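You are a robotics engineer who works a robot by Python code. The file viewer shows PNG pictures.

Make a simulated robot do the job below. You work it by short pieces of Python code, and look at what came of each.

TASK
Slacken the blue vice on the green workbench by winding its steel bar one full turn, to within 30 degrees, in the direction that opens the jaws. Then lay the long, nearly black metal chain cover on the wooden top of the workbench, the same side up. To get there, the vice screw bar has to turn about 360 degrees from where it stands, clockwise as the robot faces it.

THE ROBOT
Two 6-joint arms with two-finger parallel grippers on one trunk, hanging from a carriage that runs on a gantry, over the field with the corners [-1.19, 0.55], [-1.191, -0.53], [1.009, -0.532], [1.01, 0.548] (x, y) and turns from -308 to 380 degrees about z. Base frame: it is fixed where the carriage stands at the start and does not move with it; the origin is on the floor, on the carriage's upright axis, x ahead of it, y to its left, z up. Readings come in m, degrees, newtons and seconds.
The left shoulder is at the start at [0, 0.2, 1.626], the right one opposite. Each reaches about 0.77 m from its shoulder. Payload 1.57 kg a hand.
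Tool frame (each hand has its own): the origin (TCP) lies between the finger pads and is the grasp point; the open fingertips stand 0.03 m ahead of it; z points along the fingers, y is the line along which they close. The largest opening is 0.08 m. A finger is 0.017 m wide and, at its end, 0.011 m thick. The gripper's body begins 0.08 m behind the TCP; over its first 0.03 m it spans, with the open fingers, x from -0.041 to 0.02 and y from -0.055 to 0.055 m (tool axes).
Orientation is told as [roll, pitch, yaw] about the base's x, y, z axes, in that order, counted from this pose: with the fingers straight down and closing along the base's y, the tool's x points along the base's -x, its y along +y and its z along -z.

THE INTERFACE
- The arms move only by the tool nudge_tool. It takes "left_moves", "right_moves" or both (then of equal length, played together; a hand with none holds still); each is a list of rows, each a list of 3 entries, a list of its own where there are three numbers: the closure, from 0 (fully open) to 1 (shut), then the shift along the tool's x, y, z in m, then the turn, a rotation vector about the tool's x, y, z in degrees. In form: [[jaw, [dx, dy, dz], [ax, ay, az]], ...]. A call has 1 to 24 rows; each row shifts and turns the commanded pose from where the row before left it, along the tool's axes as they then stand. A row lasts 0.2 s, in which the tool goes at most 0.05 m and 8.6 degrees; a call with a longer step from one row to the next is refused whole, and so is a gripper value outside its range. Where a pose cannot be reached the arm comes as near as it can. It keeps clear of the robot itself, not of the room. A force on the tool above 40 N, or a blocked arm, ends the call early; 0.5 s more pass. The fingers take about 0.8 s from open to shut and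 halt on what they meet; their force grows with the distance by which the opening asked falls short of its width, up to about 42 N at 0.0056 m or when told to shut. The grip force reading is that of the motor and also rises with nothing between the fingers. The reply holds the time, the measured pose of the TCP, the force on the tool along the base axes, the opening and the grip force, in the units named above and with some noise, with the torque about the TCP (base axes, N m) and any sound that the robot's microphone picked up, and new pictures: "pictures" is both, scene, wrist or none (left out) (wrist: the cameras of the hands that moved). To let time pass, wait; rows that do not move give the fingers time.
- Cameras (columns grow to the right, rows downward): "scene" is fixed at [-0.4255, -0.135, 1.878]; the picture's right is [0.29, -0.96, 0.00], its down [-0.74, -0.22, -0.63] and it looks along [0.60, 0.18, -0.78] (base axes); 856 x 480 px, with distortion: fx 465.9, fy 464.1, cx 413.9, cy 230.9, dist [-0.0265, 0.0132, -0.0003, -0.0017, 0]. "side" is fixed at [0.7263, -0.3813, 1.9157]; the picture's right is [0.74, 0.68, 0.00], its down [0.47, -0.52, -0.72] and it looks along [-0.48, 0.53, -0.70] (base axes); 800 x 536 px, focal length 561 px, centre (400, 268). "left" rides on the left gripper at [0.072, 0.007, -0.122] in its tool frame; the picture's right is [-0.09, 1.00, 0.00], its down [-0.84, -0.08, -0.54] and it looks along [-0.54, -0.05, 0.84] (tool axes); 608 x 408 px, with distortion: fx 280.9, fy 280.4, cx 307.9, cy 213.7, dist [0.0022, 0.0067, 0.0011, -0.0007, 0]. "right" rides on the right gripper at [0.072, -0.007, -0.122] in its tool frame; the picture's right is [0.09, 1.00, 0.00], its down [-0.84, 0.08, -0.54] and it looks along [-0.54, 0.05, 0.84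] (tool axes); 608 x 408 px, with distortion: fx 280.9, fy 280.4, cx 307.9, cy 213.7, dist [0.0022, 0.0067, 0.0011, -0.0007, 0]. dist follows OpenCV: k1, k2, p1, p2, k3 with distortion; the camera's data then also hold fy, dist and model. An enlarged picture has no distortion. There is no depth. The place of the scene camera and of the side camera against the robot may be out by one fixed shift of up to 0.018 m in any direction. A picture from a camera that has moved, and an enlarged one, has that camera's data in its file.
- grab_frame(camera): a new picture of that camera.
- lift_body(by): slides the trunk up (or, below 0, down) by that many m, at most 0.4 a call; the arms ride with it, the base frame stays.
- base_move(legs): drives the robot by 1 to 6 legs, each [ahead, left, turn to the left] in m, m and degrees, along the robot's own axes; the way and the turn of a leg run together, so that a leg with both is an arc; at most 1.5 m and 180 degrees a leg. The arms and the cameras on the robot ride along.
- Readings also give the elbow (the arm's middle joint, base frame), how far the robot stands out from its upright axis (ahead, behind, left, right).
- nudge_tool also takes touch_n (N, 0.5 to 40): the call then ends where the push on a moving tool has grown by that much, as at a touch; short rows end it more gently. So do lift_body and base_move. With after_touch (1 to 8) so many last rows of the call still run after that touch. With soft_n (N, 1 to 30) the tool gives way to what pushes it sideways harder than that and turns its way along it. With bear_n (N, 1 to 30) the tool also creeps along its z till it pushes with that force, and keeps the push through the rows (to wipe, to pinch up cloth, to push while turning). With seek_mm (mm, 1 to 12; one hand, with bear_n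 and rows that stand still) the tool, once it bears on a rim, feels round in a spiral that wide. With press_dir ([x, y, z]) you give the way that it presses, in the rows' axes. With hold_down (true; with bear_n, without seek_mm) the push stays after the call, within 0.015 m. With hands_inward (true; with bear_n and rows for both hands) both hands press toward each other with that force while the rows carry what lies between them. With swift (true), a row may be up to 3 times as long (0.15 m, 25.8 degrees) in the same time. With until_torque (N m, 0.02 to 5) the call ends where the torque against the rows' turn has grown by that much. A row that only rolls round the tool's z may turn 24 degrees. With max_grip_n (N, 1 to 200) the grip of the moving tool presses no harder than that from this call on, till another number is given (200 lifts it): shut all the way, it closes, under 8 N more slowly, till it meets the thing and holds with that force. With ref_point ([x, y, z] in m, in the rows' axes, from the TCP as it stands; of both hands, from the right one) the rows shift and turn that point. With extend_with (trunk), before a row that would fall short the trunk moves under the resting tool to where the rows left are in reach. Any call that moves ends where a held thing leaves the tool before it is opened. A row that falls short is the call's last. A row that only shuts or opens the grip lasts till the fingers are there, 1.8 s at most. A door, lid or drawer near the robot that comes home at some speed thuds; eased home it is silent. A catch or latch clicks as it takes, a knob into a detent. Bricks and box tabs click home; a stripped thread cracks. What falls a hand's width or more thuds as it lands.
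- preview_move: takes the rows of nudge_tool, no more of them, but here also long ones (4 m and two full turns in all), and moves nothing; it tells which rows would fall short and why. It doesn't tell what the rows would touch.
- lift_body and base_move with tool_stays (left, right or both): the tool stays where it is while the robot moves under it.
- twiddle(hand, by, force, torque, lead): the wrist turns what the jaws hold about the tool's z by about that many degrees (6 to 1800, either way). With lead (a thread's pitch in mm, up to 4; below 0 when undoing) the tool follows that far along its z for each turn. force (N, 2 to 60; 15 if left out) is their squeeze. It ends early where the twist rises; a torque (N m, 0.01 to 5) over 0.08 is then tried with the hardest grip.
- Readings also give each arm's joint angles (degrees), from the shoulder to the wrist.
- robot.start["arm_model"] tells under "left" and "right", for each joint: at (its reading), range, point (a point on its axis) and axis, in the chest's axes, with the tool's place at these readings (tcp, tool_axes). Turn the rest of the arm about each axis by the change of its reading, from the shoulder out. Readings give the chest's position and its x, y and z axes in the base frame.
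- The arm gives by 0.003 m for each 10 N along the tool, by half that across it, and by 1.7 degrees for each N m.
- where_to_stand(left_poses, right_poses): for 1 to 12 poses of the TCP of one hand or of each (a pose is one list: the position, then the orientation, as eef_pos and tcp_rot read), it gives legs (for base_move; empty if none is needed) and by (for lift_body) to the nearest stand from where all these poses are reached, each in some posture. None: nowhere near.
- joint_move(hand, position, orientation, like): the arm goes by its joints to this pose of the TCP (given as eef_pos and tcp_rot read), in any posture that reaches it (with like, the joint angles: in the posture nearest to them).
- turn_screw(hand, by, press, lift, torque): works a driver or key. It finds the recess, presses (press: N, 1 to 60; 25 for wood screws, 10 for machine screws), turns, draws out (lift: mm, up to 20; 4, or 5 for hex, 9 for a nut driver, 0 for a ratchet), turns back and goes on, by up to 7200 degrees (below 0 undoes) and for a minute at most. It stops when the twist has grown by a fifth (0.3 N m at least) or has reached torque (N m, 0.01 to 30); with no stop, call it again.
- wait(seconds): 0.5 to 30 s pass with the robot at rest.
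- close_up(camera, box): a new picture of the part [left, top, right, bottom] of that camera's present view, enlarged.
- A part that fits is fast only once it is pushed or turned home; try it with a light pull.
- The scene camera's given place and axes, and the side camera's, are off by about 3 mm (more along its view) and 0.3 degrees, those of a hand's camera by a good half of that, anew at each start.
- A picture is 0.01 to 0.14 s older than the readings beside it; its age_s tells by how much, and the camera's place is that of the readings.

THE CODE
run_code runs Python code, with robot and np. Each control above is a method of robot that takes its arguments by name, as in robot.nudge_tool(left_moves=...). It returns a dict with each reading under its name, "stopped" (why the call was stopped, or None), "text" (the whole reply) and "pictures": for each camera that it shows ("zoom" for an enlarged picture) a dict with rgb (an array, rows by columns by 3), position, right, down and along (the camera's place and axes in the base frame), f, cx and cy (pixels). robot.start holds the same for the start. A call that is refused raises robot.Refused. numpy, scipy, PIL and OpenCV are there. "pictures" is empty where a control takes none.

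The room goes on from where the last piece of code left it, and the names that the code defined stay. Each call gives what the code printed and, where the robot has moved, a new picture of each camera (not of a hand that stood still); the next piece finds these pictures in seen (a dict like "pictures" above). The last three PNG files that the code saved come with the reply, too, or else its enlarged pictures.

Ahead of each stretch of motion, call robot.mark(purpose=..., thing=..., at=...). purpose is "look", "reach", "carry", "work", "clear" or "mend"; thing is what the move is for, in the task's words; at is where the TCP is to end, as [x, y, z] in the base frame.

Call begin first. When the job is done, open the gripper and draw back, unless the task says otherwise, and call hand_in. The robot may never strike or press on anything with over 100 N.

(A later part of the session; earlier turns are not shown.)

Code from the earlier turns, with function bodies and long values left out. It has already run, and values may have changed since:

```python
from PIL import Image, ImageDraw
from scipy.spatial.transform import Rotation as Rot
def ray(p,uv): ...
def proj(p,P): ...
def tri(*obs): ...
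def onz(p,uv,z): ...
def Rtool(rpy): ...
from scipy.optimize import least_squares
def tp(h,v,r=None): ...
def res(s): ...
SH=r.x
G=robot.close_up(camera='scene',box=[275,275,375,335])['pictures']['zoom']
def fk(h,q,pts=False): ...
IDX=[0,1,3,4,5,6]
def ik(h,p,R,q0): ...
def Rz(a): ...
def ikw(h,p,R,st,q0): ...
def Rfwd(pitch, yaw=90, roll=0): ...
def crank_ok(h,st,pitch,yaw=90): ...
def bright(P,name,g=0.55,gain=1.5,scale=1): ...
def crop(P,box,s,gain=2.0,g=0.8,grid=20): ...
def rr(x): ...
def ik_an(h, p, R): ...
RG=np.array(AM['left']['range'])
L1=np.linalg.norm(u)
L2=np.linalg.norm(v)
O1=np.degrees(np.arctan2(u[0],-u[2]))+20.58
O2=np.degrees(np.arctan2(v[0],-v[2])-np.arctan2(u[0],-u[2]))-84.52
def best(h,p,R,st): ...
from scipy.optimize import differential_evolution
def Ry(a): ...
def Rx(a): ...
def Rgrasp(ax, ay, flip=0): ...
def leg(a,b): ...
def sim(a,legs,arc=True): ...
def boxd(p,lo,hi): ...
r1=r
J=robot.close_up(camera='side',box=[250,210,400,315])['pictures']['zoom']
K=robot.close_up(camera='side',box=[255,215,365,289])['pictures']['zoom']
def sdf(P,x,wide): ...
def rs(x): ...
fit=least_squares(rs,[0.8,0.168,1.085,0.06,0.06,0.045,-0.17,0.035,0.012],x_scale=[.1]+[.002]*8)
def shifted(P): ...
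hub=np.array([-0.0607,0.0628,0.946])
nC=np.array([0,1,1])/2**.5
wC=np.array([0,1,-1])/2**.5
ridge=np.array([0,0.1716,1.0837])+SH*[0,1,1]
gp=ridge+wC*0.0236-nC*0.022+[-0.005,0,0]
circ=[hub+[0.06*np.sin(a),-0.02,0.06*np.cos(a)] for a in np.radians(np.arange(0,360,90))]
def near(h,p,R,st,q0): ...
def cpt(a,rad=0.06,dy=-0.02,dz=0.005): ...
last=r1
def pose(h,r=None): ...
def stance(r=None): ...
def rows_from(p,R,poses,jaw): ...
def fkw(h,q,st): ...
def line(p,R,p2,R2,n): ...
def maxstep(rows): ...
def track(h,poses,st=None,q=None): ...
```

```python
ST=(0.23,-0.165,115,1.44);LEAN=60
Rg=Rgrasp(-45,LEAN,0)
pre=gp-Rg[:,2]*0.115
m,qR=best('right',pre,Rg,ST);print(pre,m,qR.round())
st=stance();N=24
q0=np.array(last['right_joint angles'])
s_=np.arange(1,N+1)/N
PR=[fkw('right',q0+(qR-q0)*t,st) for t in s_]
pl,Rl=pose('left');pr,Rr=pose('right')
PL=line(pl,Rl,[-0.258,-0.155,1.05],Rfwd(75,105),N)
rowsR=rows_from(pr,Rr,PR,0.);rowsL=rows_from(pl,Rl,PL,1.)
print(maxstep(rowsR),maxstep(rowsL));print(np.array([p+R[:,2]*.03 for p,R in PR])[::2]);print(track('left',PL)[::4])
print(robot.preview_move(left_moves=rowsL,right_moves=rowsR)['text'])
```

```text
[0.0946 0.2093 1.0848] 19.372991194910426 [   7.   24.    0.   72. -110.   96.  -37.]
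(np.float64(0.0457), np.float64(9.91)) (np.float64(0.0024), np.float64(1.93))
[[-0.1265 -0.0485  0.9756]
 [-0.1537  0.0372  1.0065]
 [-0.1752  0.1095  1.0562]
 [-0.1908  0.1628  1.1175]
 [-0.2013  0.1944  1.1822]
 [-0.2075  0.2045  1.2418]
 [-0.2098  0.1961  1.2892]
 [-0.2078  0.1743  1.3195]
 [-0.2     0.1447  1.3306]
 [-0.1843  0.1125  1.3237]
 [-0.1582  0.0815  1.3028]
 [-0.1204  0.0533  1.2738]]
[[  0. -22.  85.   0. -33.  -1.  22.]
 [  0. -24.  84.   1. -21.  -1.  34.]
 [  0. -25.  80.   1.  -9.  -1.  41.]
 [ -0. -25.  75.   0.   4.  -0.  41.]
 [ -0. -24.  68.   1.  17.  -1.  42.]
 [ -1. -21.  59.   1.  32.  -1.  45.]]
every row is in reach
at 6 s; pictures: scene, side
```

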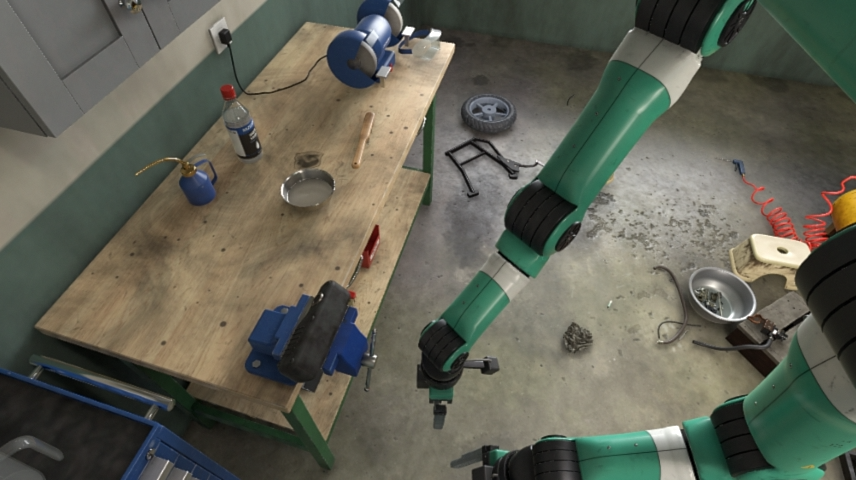

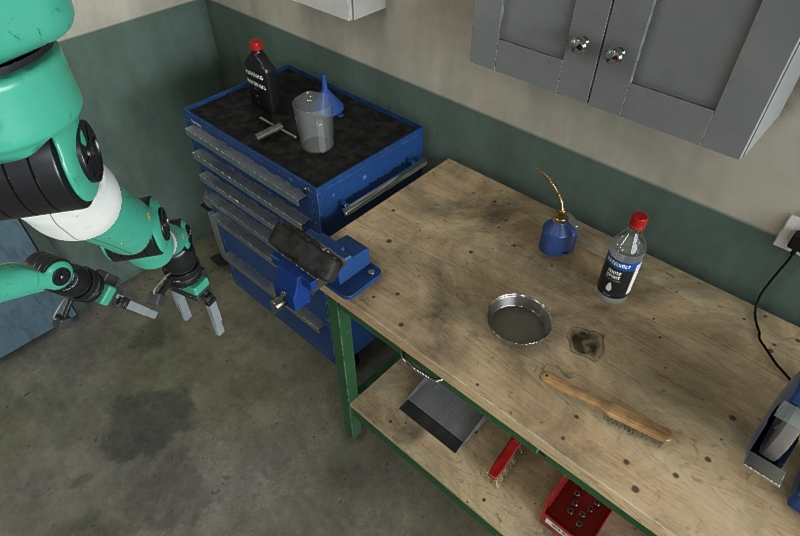

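```python
def fkq(h,q):
    sy=0.1996 if h=='left' else -0.1996;sg=-1 if h=='left' else 1
    az=np.radians(-sg*q[0]);a=np.radians(q[1]+O1);e=np.radians(q[3]+O2)
    rho=L1*np.sin(a)+L2*np.sin(a+e);z=-L1*np.cos(a)-L2*np.cos(a+e)
    def rz(t): c,s=np.cos(t),np.sin(t);return np.array([[c,-s,0],[s,c,0],[0,0,1]])
    def ry(t): c,s=np.cos(t),np.sin(t);return np.array([[c,0,s],[0,1,0],[-s,0,c]])
    R=rz(az)@ry(-np.radians(q[1]+q[3]))@np.diag([-1.,1,-1])@rz(sg*np.radians(q[4]))@ry(-np.radians(q[5]))@rz(sg*np.radians(q[6]))
    return np.array([rho*np.cos(az),sy+rho*np.sin(az),z])+0.225*R[:,2],R
HP=np.array([(0,.055,.03),(0,-.055,.03),(0,.06,-.03),(0,-.06,-.03),(.09,0,-.122),(0,.06,-.08),(0,-.06,-.08),(-.06,0,-.11)])
def vdist(P): return np.minimum(boxd(P,(-.17,.11,0),(.04,.33,1.075)),boxd(P,(-.11,.05,.85),(-.015,.12,1.025)))
def optpath(h,q0,q1,st,N=24,clear=0.07):
    Q=Rz(st[2]);o=np.array([st[0],st[1],st[3]]);s=np.linspace(0,1,N+1)
    Bs=np.stack([np.sin(np.pi*k*s) for k in (1,2,3,4)],1)
    def path(x):
        q=q0+np.outer(s,q1-q0);q[:,IDX]+=Bs@x.reshape(4,6);return q
    def f(x):
        q=path(x);PRs=[fkq(h,qq) for qq in q]
        P=np.array([Q@p+o for p,R in PRs]);R=np.array([Q@R for p,R in PRs])
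        d=np.array([vdist(p+HP@r.T).min() for p,r in zip(P,R)])
        lim=np.maximum(0,RG[IDX,0]+2-q[1:,IDX])+np.maximum(0,q[1:,IDX]-RG[IDX,1]+2)
        return np.r_[np.diff(P,axis=0).ravel()*6,np.diff(R,axis=0).ravel(),np.radians(np.diff(q,axis=0)).ravel()*.5,np.maximum(0,clear-d)*30,lim.ravel()*.1]
    r=least_squares(f,np.zeros(24),x_scale=10);q=path(r.x)
    return q,[(Q@p+o,Q@R) for p,R in [fkq(h,qq) for qq in q[1:]]]
qq,PR=optpath('right',q0,qR,st)
rowsR=rows_from(pr,Rr,PR,0.);print(maxstep(rowsR));print(np.c_[qq[1:,IDX].round(),np.array([p for p,R in PR])][::2])
print(robot.preview_move(left_moves=rowsL,right_moves=rowsR)['text'])
```

```text
(np.float64(0.0205), np.float64(9.88))
[[ -44.       29.       28.       -6.      -53.       40.       -0.1182
    -0.089     0.9962]
 [ -49.       23.       38.      -16.      -49.       36.       -0.1344
    -0.0826    1.    ]
 [ -53.       16.       47.      -27.      -44.       31.       -0.1474
    -0.0796    1.0119]
 [ -54.       10.       55.      -38.      -37.       25.       -0.1529
    -0.074     1.029 ]
 [ -51.        4.       61.      -49.      -27.       17.       -0.1509
    -0.0611    1.0496]
 [ -44.       -0.       65.      -60.      -12.       10.       -0.1441
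    -0.0434    1.0728]
 [ -33.       -2.       67.      -71.        5.        2.       -0.1357
    -0.0262    1.0979]
 [ -21.       -2.       68.      -81.       25.       -6.       -0.1272
    -0.0115    1.1251]
 [ -10.        0.       70.      -91.       43.      -13.       -0.1177
     0.002     1.1545]
 [  -2.        5.       71.      -98.       60.      -20.       -0.1063
     0.0154    1.1855]
 [   3.       12.       72.     -104.       76.      -26.       -0.0937
     0.0285    1.218 ]
 [   6.       20.       72.     -108.       89.      -34.       -0.0791
     0.0406    1.2519]]
every row is in reach
at 6 s; pictures: scene, side
```

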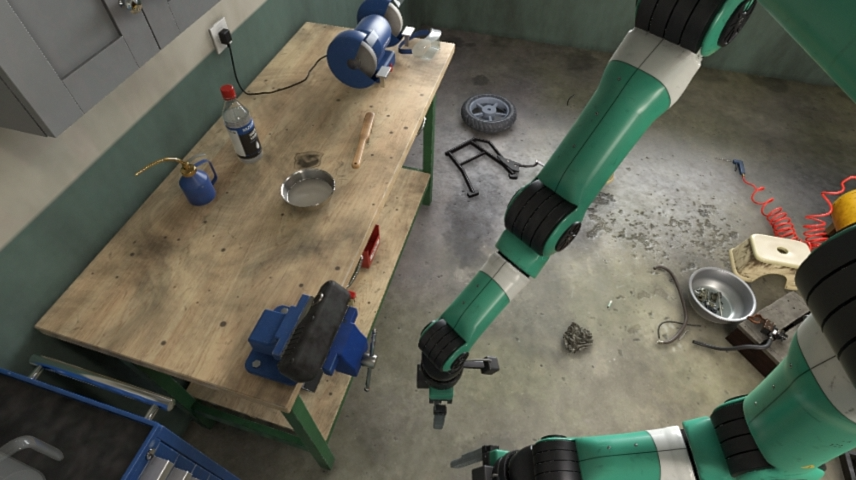

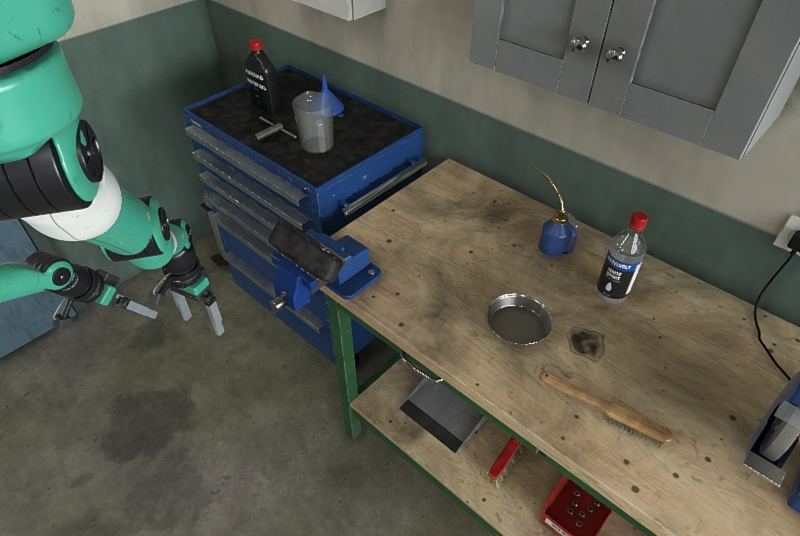

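```python
def resample(h,qq,st,N):
    Q=Rz(st[2]);o=np.array([st[0],st[1],st[3]])
    Rs=[fkq(h,q)[1] for q in qq]
    c=np.r_[0,np.cumsum([Rot.from_matrix(a.T@b).magnitude() for a,b in zip(Rs,Rs[1:])])]
    t=np.linspace(0,c[-1],N+1);q2=np.stack([np.interp(t,c,qq[:,i]) for i in range(7)],1)
    print('total turn',np.degrees(c[-1]))
    return [(Q@p+o,Q@R) for p,R in [fkq(h,q) for q in q2[1:]]]
PR=resample('right',qq,st,24)
rowsR=rows_from(pr,Rr,PR,0.);print(maxstep(rowsR))
if maxstep(rowsR)[1]<8.6:
    robot.mark(purpose='reach',thing='steel bar of the vice (left hand) and chain cover (right hand)',at=gp.tolist())
    last=robot.nudge_tool(left_moves=rowsL,right_moves=rowsR);print(last['text'])
```

```text
total turn 212.20819902909852
(np.float64(0.0216), np.float64(9.02))
at 6 s; pictures: none, as the robot has not moved
```

```python
PR=resample('right',qq,st,26)
rowsR=rows_from(pr,Rr,PR,0.)[:24];print(maxstep(rowsR))
robot.mark(purpose='reach',thing='steel bar of the vice (left hand) and chain cover (right hand)',at=gp.tolist())
last=robot.nudge_tool(left_moves=rowsL,right_moves=rowsR);print(last['text'])
print(PR[23][0])
```

```text
total turn 212.20819902909852
(np.float64(0.0184), np.float64(8.34))
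clock: 11.7
left_eef_pos: [-0.2595, -0.1537, 1.0513]
left_tcp_rot: [-0.3, -74.9, 105.4]
left_ft_force: [0.5, -0.4, 1.1]
left_torque: [0.0, 0.02, 0.01]
left_gripper_width: 0.0
left_gripper_force: 30.0
left_joint angles: [-0.7, -17.7, 0.0, 49.8, 1.2, 42.8, -0.6]
left_elbow: [-0.1818, -0.4544, 1.3284]
right_eef_pos: [-0.0851, 0.0374, 1.2353]
right_tcp_rot: [-70.7, 28.8, -76.6]
right_ft_force: [-0.2, -0.4, -0.3]
right_torque: [0.03, 0.02, 0.0]
right_gripper_width: 0.0801
right_gripper_force: 0.1
right_joint angles: [4.7, 16.6, 0.0, 70.6, -106.6, 82.9, -31.0]
right_elbow: [0.1695, -0.1776, 1.3476]
left joints allow a turn about the tool's z of: [170.0, -170.0]
right joints allow a turn about the tool's z of: [200.0, -140.0]
trunk travel left (down, up): [-0.625, 0.011]
robot x, y, heading: [0.0005, -0.352, 105.1]
stands out: [0.454, 0.122, 0.263, 0.277]
chest position: [-0.0008, -0.346, 1.6243]
chest axes: [[-0.2596, 0.9657, 0.0], [-0.9657, -0.2596, 0.0], [0.0, 0.0, 1.0]]
[-0.0865  0.0351  1.2358]
at 12 s; pictures: scene, right, left, side
```

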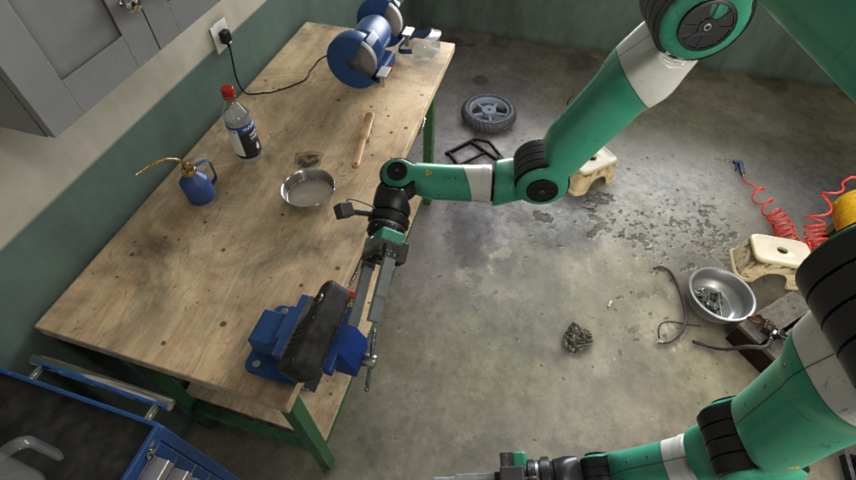

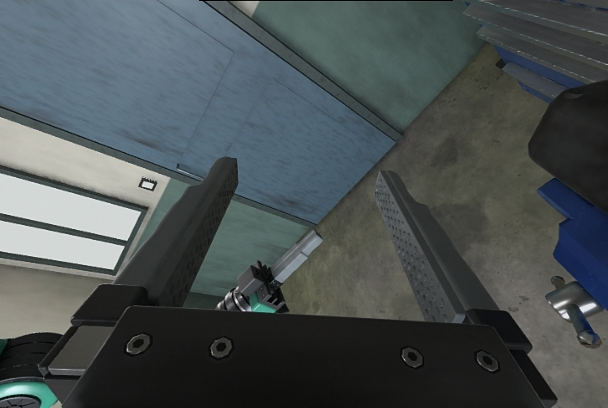

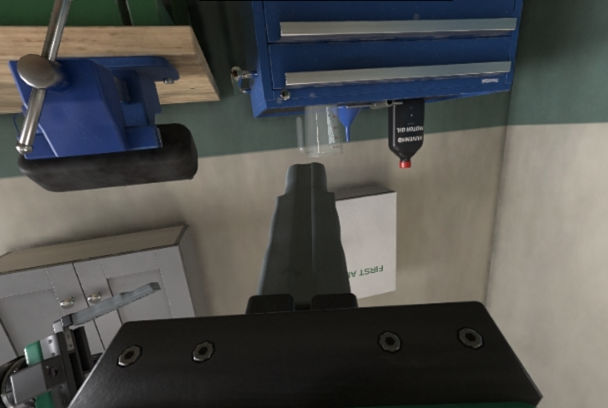

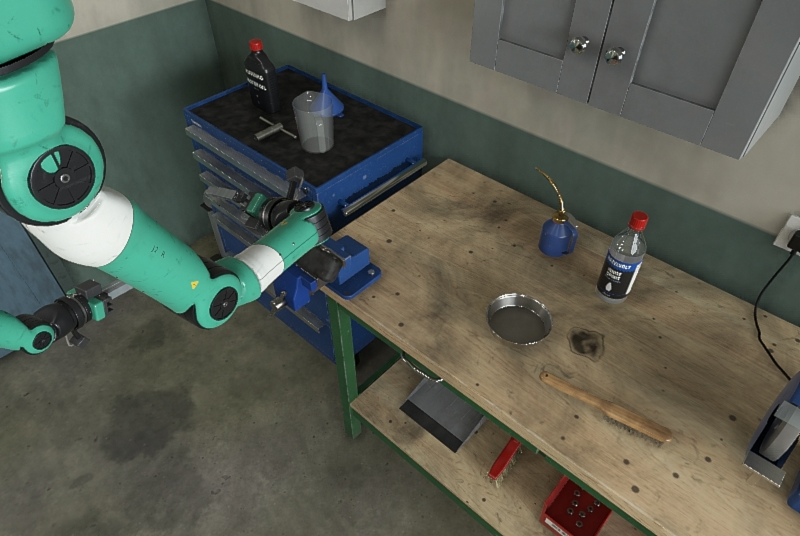

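```python
M1=robot.close_up(camera='left',box=[0,45,225,200])['pictures']['zoom']
M2=robot.close_up(camera='left',box=[85,90,215,190])['pictures']['zoom']
M3=robot.close_up(camera='right',box=[480,60,608,240])['pictures']['zoom']
def bright2(P,name,gain=3,g=.8,s=2,rot=180):
    a=(np.clip(P['rgb']/255.*gain,0,1)**g*255).astype(np.uint8)
    im=Image.fromarray(a).rotate(rot);im.resize((int(im.width*s),int(im.height*s)),Image.BICUBIC).save(name)
bright2(M1,'a.png');bright2(M2,'b.png',4);bright2(M3,'c.png',4,rot=0)
```

```text
at 12 s; pictures: a.png, b.png, c.png
```

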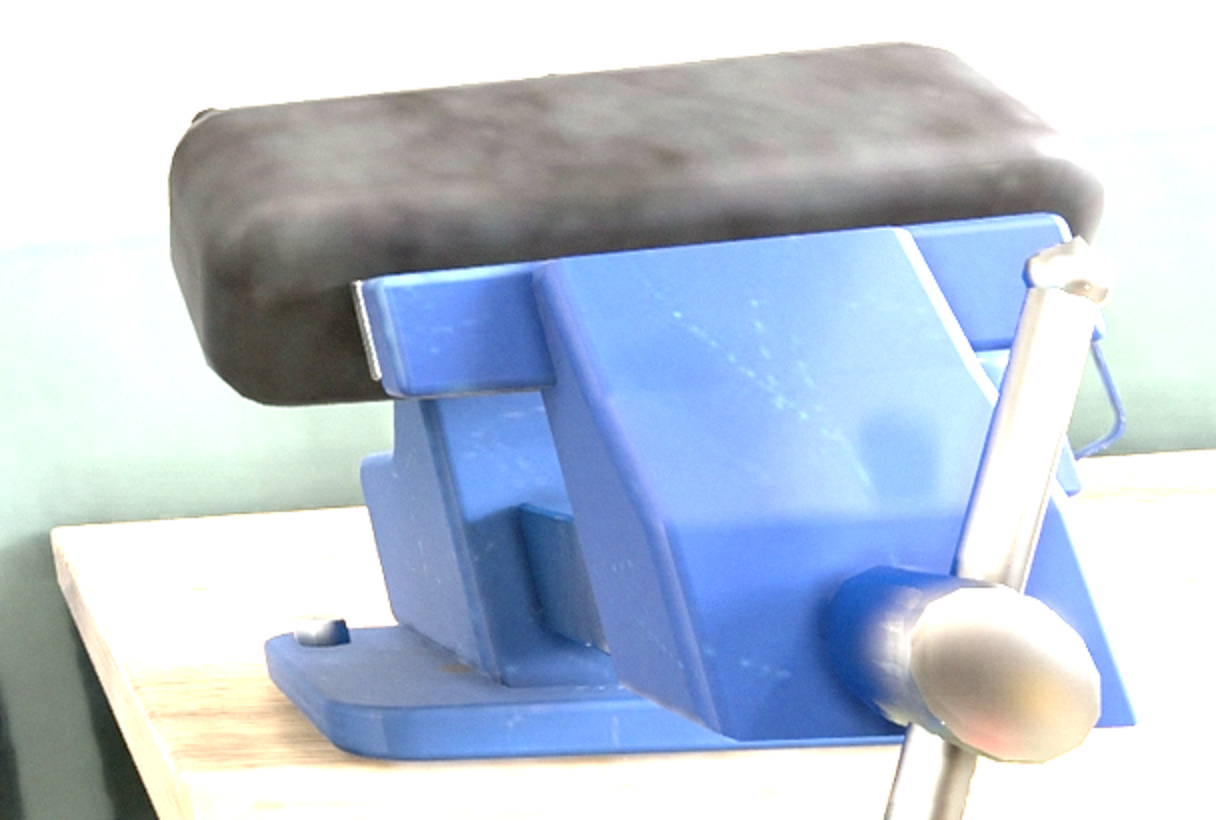

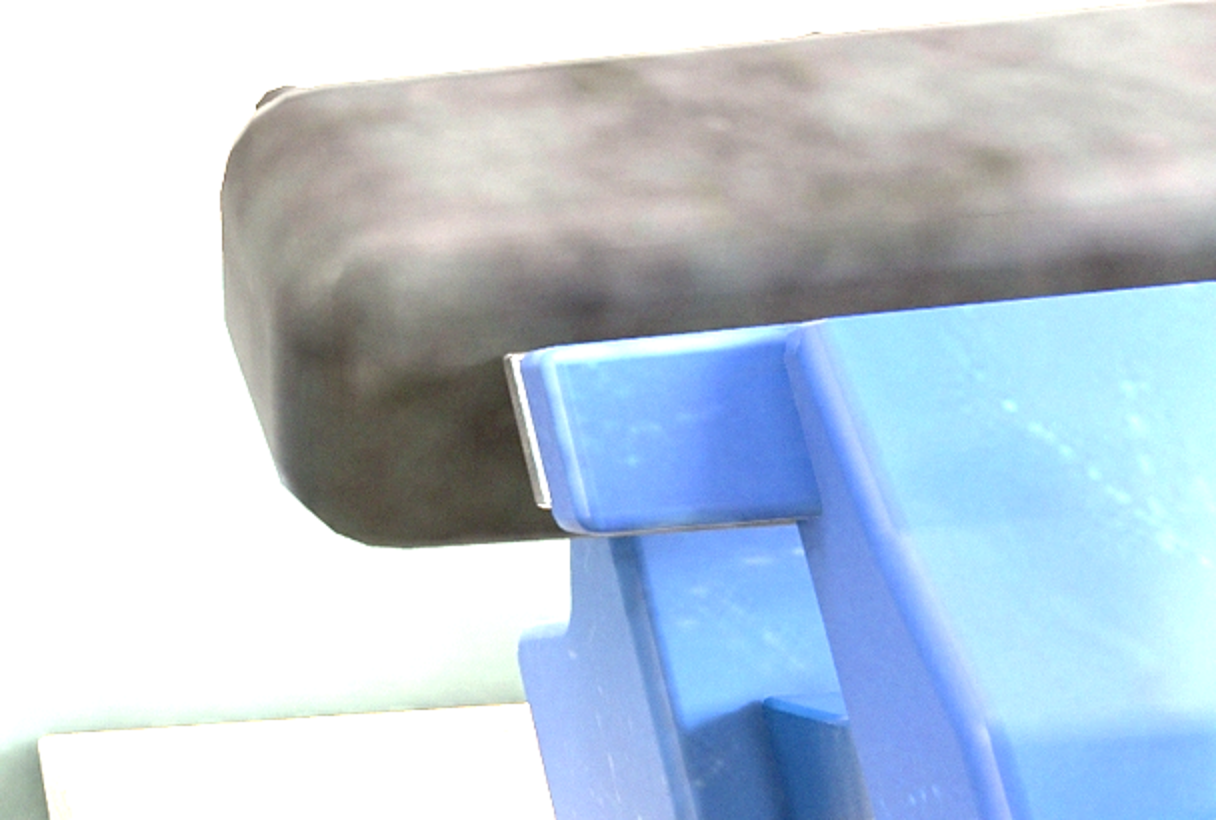

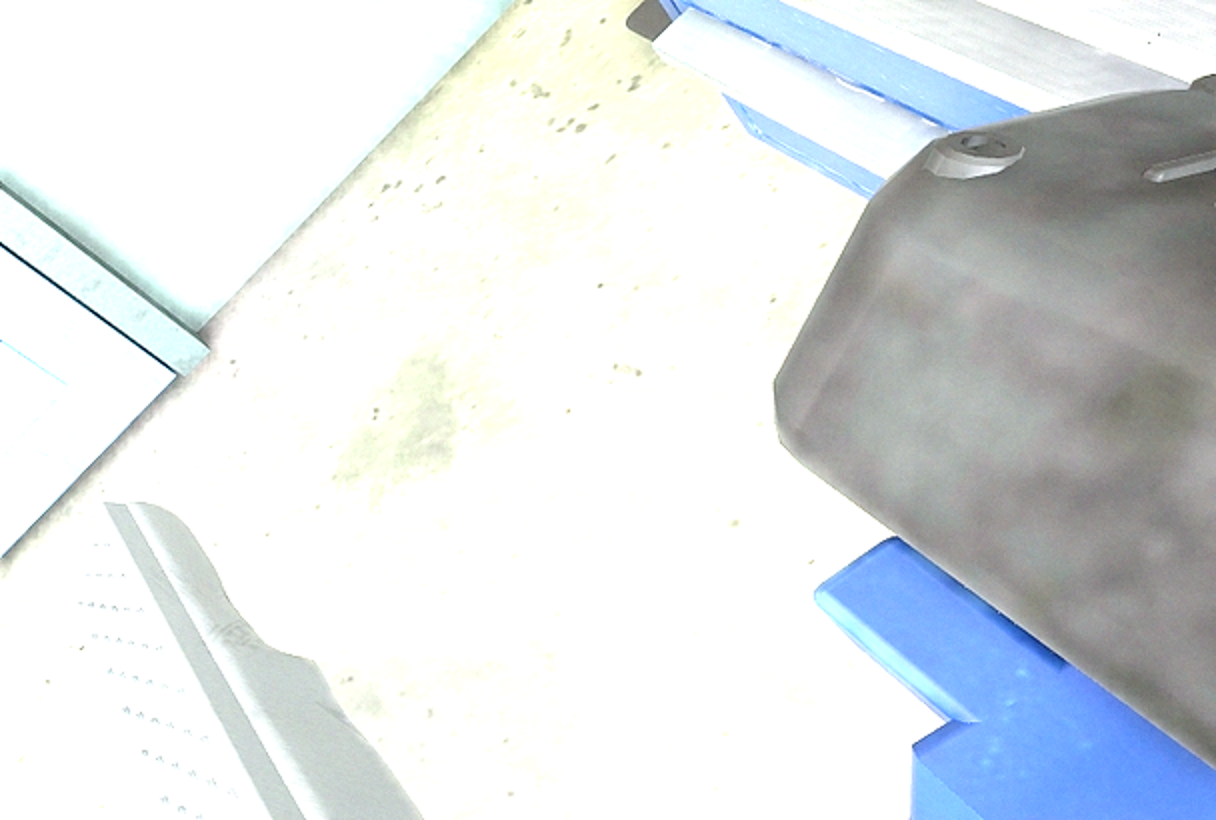

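```python
ST=(0.245,-0.17,115,1.45)
for h in ('left','right'):
    p,R=fkw(h,last[h+'_joint angles'],ST);P=p+HP@R.T;print(h,p,'\n',P,vdist(P))
q=np.array([20,-20,0,95,-100,45,90.]);L=track('left',[(cpt(a),Rfwd(75)) for a in range(0,361,30)],ST,q);print(L.min(0),L.max(0))
print(track('right',[(pre,Rg),(gp,Rg),(gp+[0,0,.06],Rg)],ST))
cur=last['robot x, y, heading'];off=np.array(last['chest position'][:2])-cur[:2]
legs=[leg(tuple(cur),(ST[0]-off[0],ST[1]-off[1],ST[2]))];print(legs)
```

```text
left [-0.0431 -0.0246  0.8758] 
 [[-0.1052 -0.0218  0.8679]
 [-0.0057  0.025   0.868 ]
 [-0.0851 -0.0763  0.8836]
 [ 0.0235 -0.0253  0.8837]
 [ 0.0169 -0.1524  0.8207]
 [-0.0646 -0.12    0.8966]
 [ 0.044  -0.069   0.8967]
 [-0.0047 -0.1066  0.9624]] [0.0718 0.0267 0.1263 0.0846 0.207  0.17   0.1328 0.157 ]
right [0.0945 0.1932 1.0594] 
 [[0.0734 0.2165 1.0052]
 [0.0598 0.1562 1.0962]
 [0.1298 0.2329 1.0184]
 [0.115  0.1671 1.1177]
 [0.1768 0.2933 1.138 ]
 [0.1763 0.2442 1.0329]
 [0.1615 0.1785 1.1321]
 [0.2176 0.1698 1.0623]] [0.0334 0.029  0.0898 0.0863 0.1506 0.1363 0.1343 0.1776]
[  14.  -25.   46. -100.   39.   42.   41.] [ 42.  -0.  98. -70.  63.  84.  54.]
[[   5.   26.   65. -111.   93.  -40.   22.]
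 [ -10.   32.   45. -108.   73.  -49.   42.]
 [ -10.   28.   66. -112.   79.  -32.   36.]]
[[0.08116415262251113, -0.2916054597219398, 9.900000000000006]]
at 12 s; pictures: none, as the robot has not moved
```

```python
last=robot.base_move(legs=legs);print(last['text'])
```

```text
clock: 13.8
left_eef_pos: [-0.0501, -0.0278, 1.0505]
left_tcp_rot: [-0.2, -75.0, 115.8]
left_ft_force: [0.3, 1.1, -0.1]
left_torque: [0.03, 0.0, 0.02]
left_gripper_width: 0.0
left_gripper_force: 30.0
left_joint angles: [-0.7, -17.8, 0.0, 49.8, 1.2, 42.8, -0.6]
left_elbow: [0.0835, -0.3103, 1.3293]
right_eef_pos: [0.0854, 0.1915, 1.2353]
right_tcp_rot: [-70.9, 28.7, -66.2]
right_ft_force: [-0.3, 0.7, -1.2]
right_torque: [-0.01, -0.04, -0.01]
right_gripper_width: 0.0801
right_gripper_force: 0.1
right_joint angles: [4.7, 16.7, 0.0, 70.4, -106.4, 82.9, -31.0]
right_elbow: [0.3764, 0.0259, 1.3436]
trunk travel left (down, up): [-0.625, 0.011]
robot x, y, heading: [0.2412, -0.17, 115.5]
stands out: [0.454, 0.123, 0.264, 0.277]
chest position: [0.2375, -0.1699, 1.6261]
chest axes: [[-0.4304, 0.9026, 0.0], [-0.9026, -0.4304, 0.0], [0.0, 0.0, 1.0]]
at 14 s; pictures: scene, right, left, side
```

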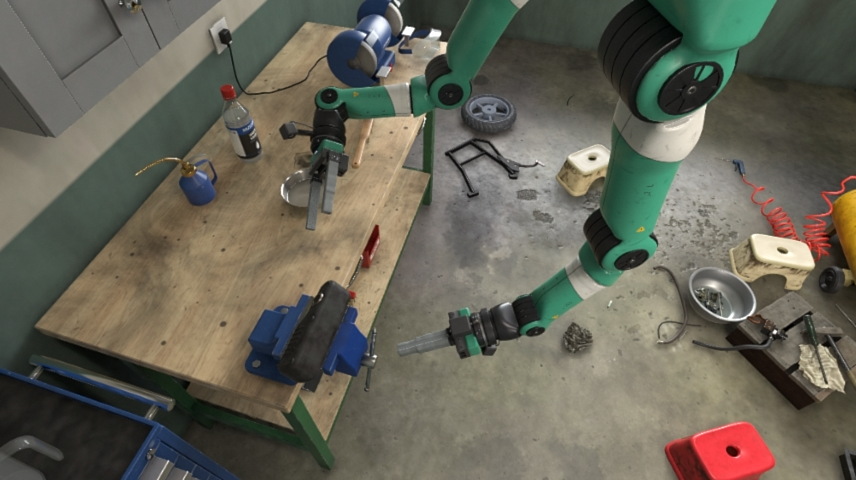

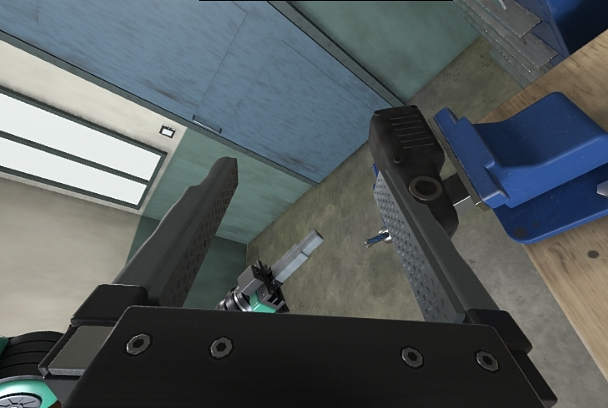

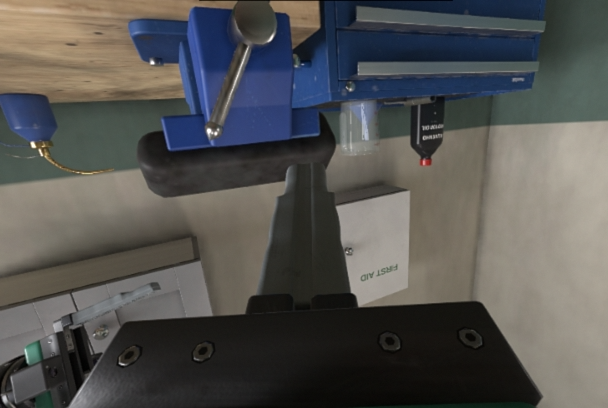

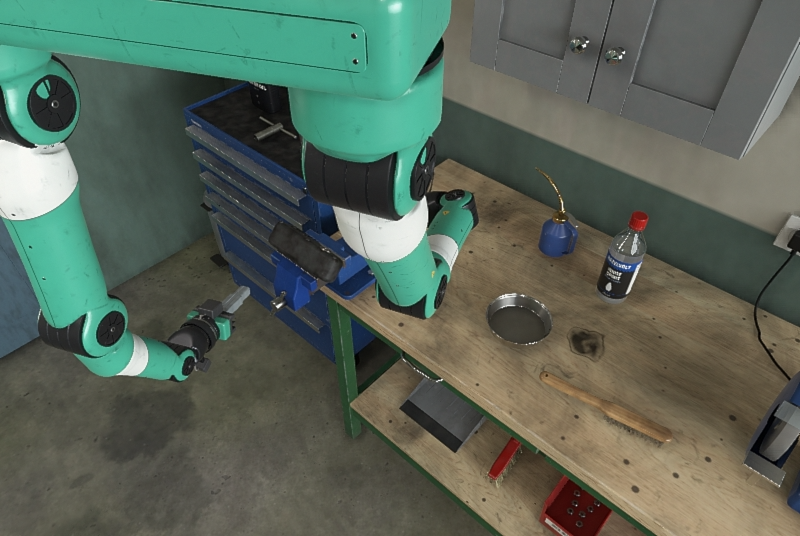

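```python
r2=last
N1=robot.close_up(camera='right',box=[340,90,550,250])['pictures']['zoom']
N2=robot.close_up(camera='left',box=[120,60,350,210])['pictures']['zoom']
N3=robot.close_up(camera='right',box=[395,150,505,240])['pictures']['zoom']
XM=fit.x.copy();XM[1]+=SH[1];XM[2]+=SH[2];XM[6:8]+=SH[0]
def ringpts(x,xx,W,inset=0):
    th,cy,cz,hn,wa,wb,x0,x1,rad=x
    n=np.array([0,np.sin(th),np.cos(th)]);w=np.array([0,np.cos(th),-np.sin(th)]);out=[]
    for k,(cn,cw) in enumerate([(-rad,W-rad),(-hn+rad,W-rad),(-hn+rad,rad),(-rad,rad)]):
        for a in np.radians(np.linspace(0,90,5)+90*k):
            out.append(np.array([xx,cy,cz])+n*(cn+(rad-inset)*np.cos(a))+w*(cw+(rad-inset)*np.sin(a)))
    return np.array(out+out[:1])
def overlay(P,name,polys,gain=3,s=2):
    a=(np.clip(P['rgb']/255.*gain,0,1)**.8*255).astype(np.uint8)
    im=Image.fromarray(a);im=im.resize((im.width*s,im.height*s),Image.BICUBIC);d=ImageDraw.Draw(im)
    for pl_ in polys: d.line([tuple(v) for v in (proj(P,pl_)+.5)*s],fill='red')
    im.save(name)
def polys(x):
    return [ringpts(x,x[6]+x[8],x[4]),ringpts(x,x[7]-x[8],x[5]),ringpts(x,x[7],x[5],x[8]),np.array([[0.0098,0.2104,1.023],[-0.132,0.2104,1.023]]),np.array([[0.0098,0.135,1.023],[-0.132,0.135,1.023]])]
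overlay(N1,'a.png',polys(XM));overlay(N2,'b.png',polys(XM));overlay(N3,'c.png',polys(XM))
```

```text
at 14 s; pictures: a.png, b.png, c.png
```

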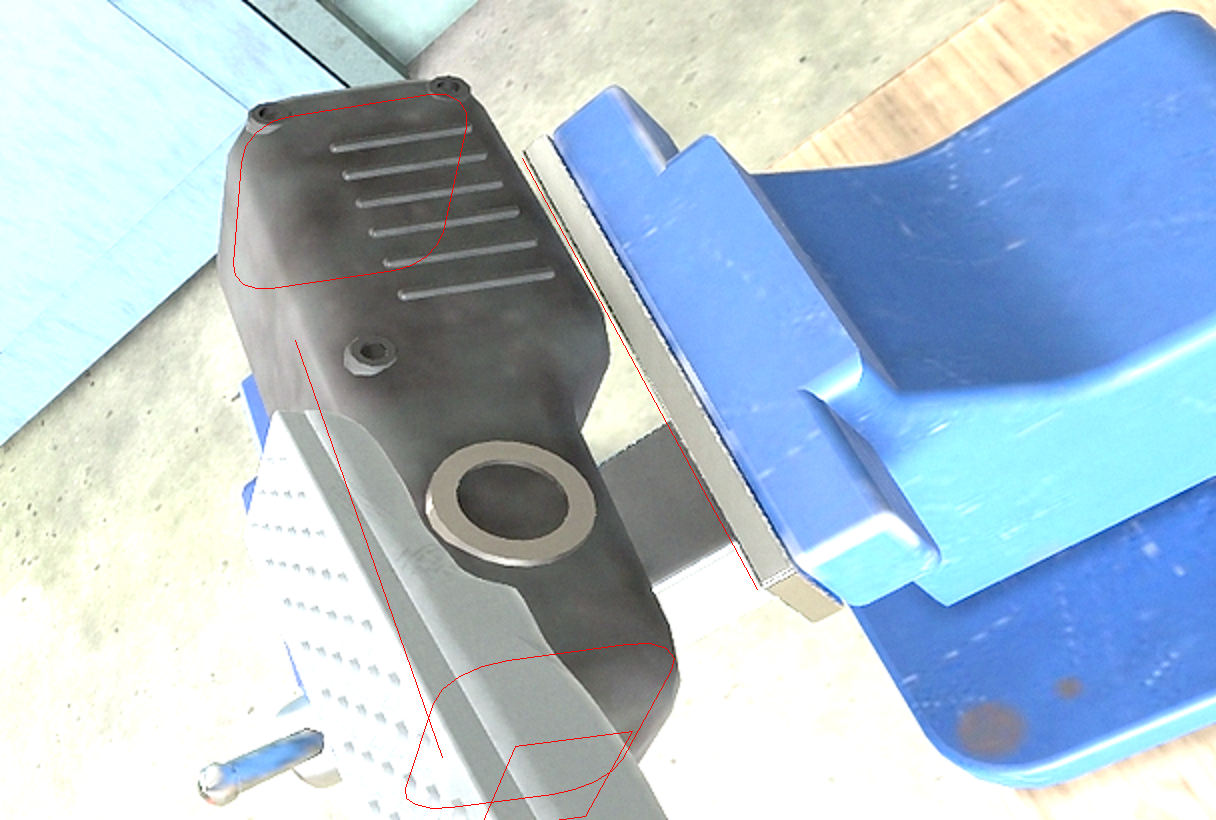

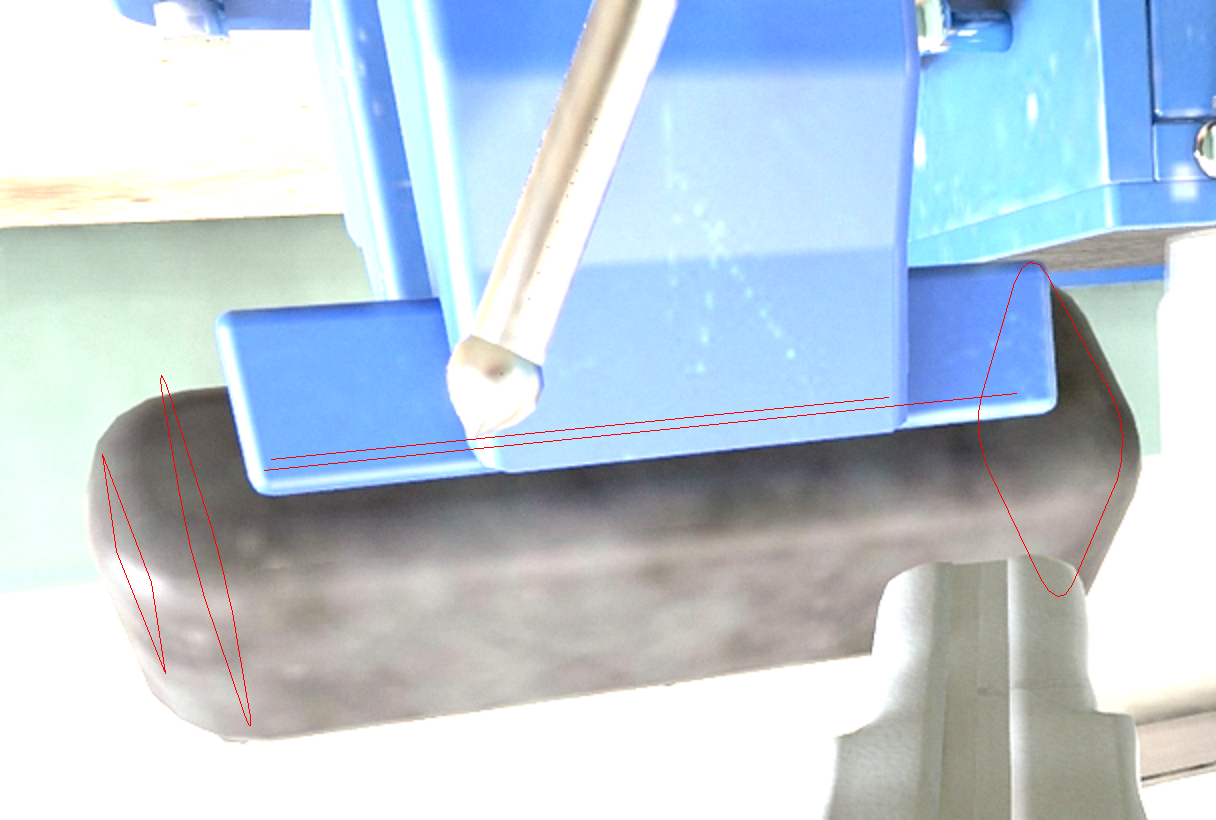

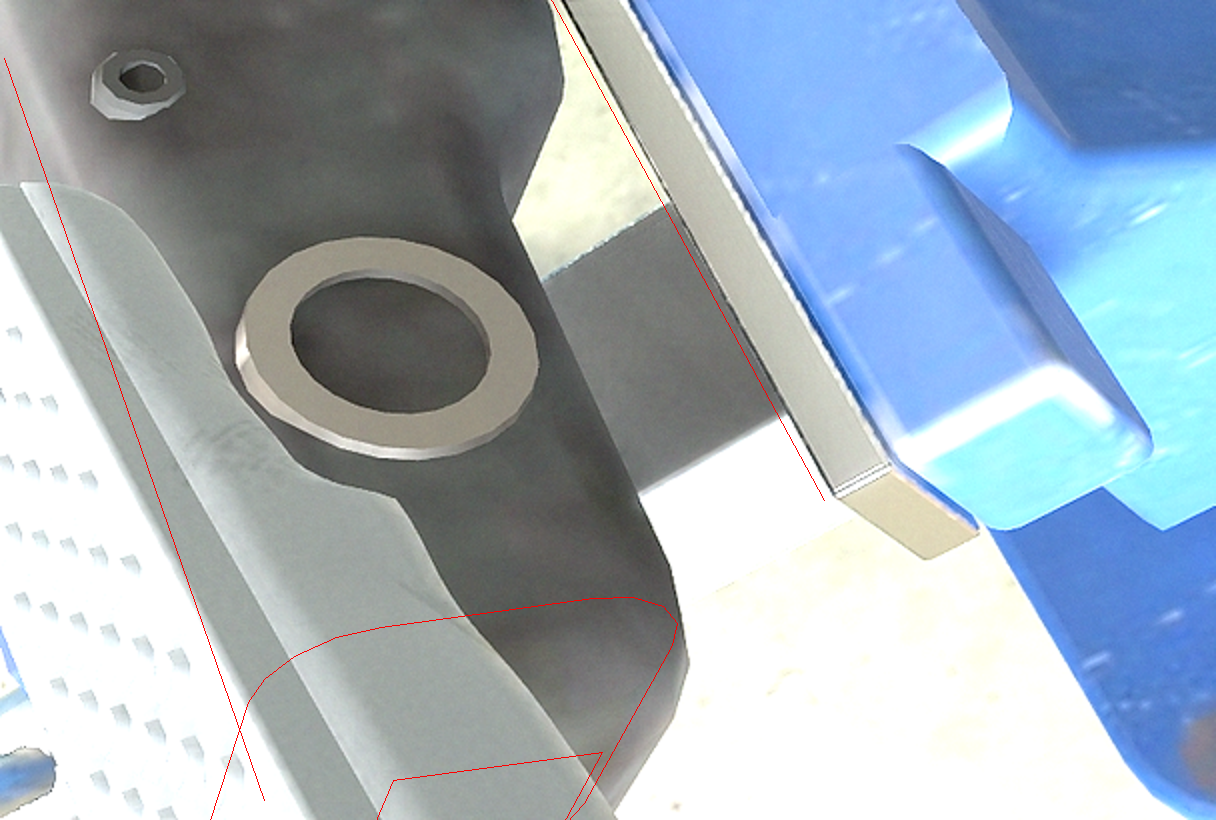

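```python
last=robot.lift_body(by=-0.17);print(last['text'])
```

```text
clock: 16.4
left_eef_pos: [-0.0506, -0.0265, 0.8816]
left_tcp_rot: [-0.3, -75.0, 115.8]
left_ft_force: [0.2, -0.8, -0.1]
left_torque: [0.01, -0.01, 0.01]
left_gripper_width: 0.0
left_gripper_force: 30.7
left_joint angles: [-0.9, -18.0, 0.0, 50.3, 1.5, 42.5, -0.8]
left_elbow: [0.0842, -0.3118, 1.1577]
right_eef_pos: [0.0849, 0.1922, 1.066]
right_tcp_rot: [-70.9, 28.7, -66.1]
right_ft_force: [-1.0, 0.1, 0.1]
right_torque: [0.0, -0.01, -0.01]
right_gripper_width: 0.0801
right_gripper_force: 0.0
right_joint angles: [4.7, 16.7, 0.0, 70.6, -106.5, 83.0, -30.8]
right_elbow: [0.3786, 0.0254, 1.1757]
trunk travel left (down, up): [-0.455, 0.181]
robot x, y, heading: [0.2417, -0.1698, 115.5]
stands out: [0.454, 0.124, 0.264, 0.277]
chest position: [0.2391, -0.1696, 1.455]
chest axes: [[-0.4305, 0.9026, 0.0001], [-0.9026, -0.4305, 0.0], [0.0, 0.0, 1.0]]
at 16 s; pictures: scene, right, left, side
```

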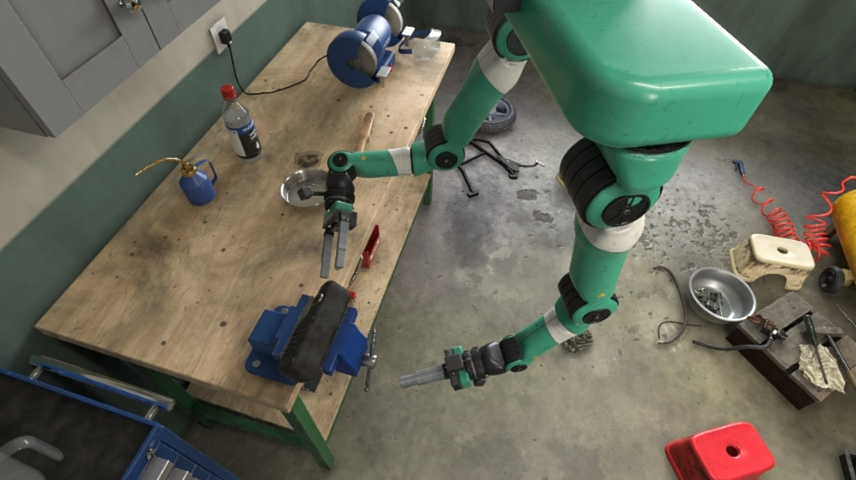

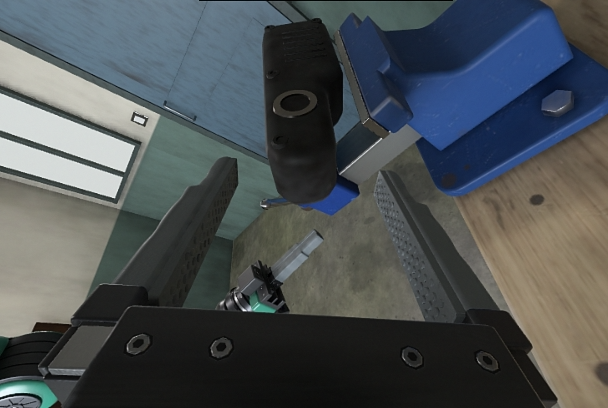

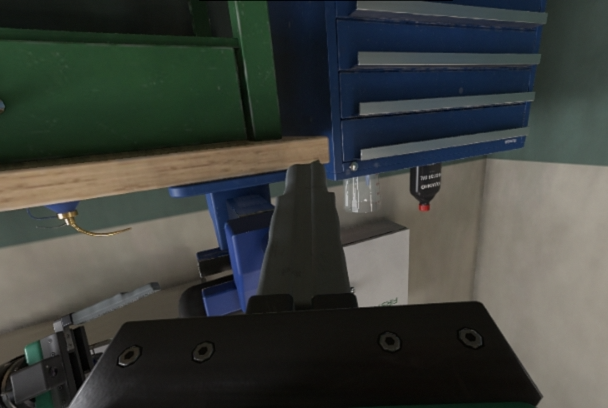

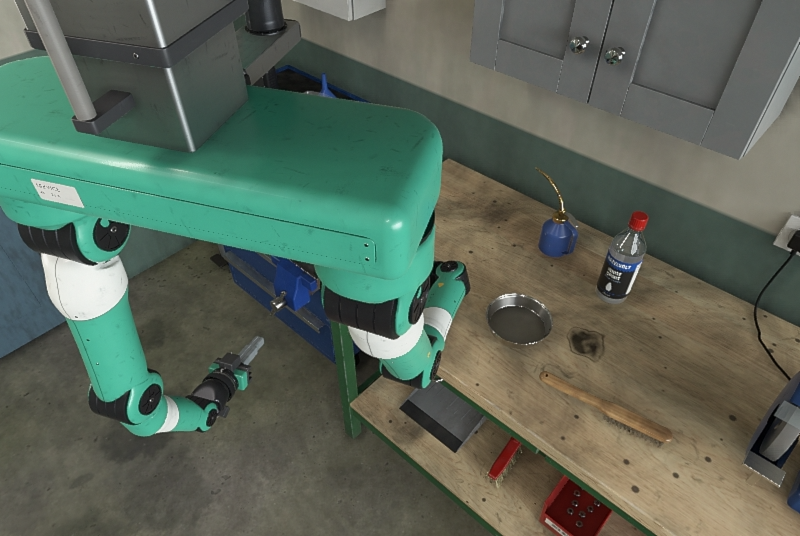

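```python
r3=last
O1=robot.close_up(camera='right',box=[180,10,480,212])['pictures']['zoom']
O2=robot.close_up(camera='right',box=[230,80,430,214])['pictures']['zoom']
XM[2]+=0.0025
overlay(O1,'a.png',polys(XM),4);overlay(O2,'b.png',[],5)
```

```text
at 16 s; pictures: a.png, b.png
```

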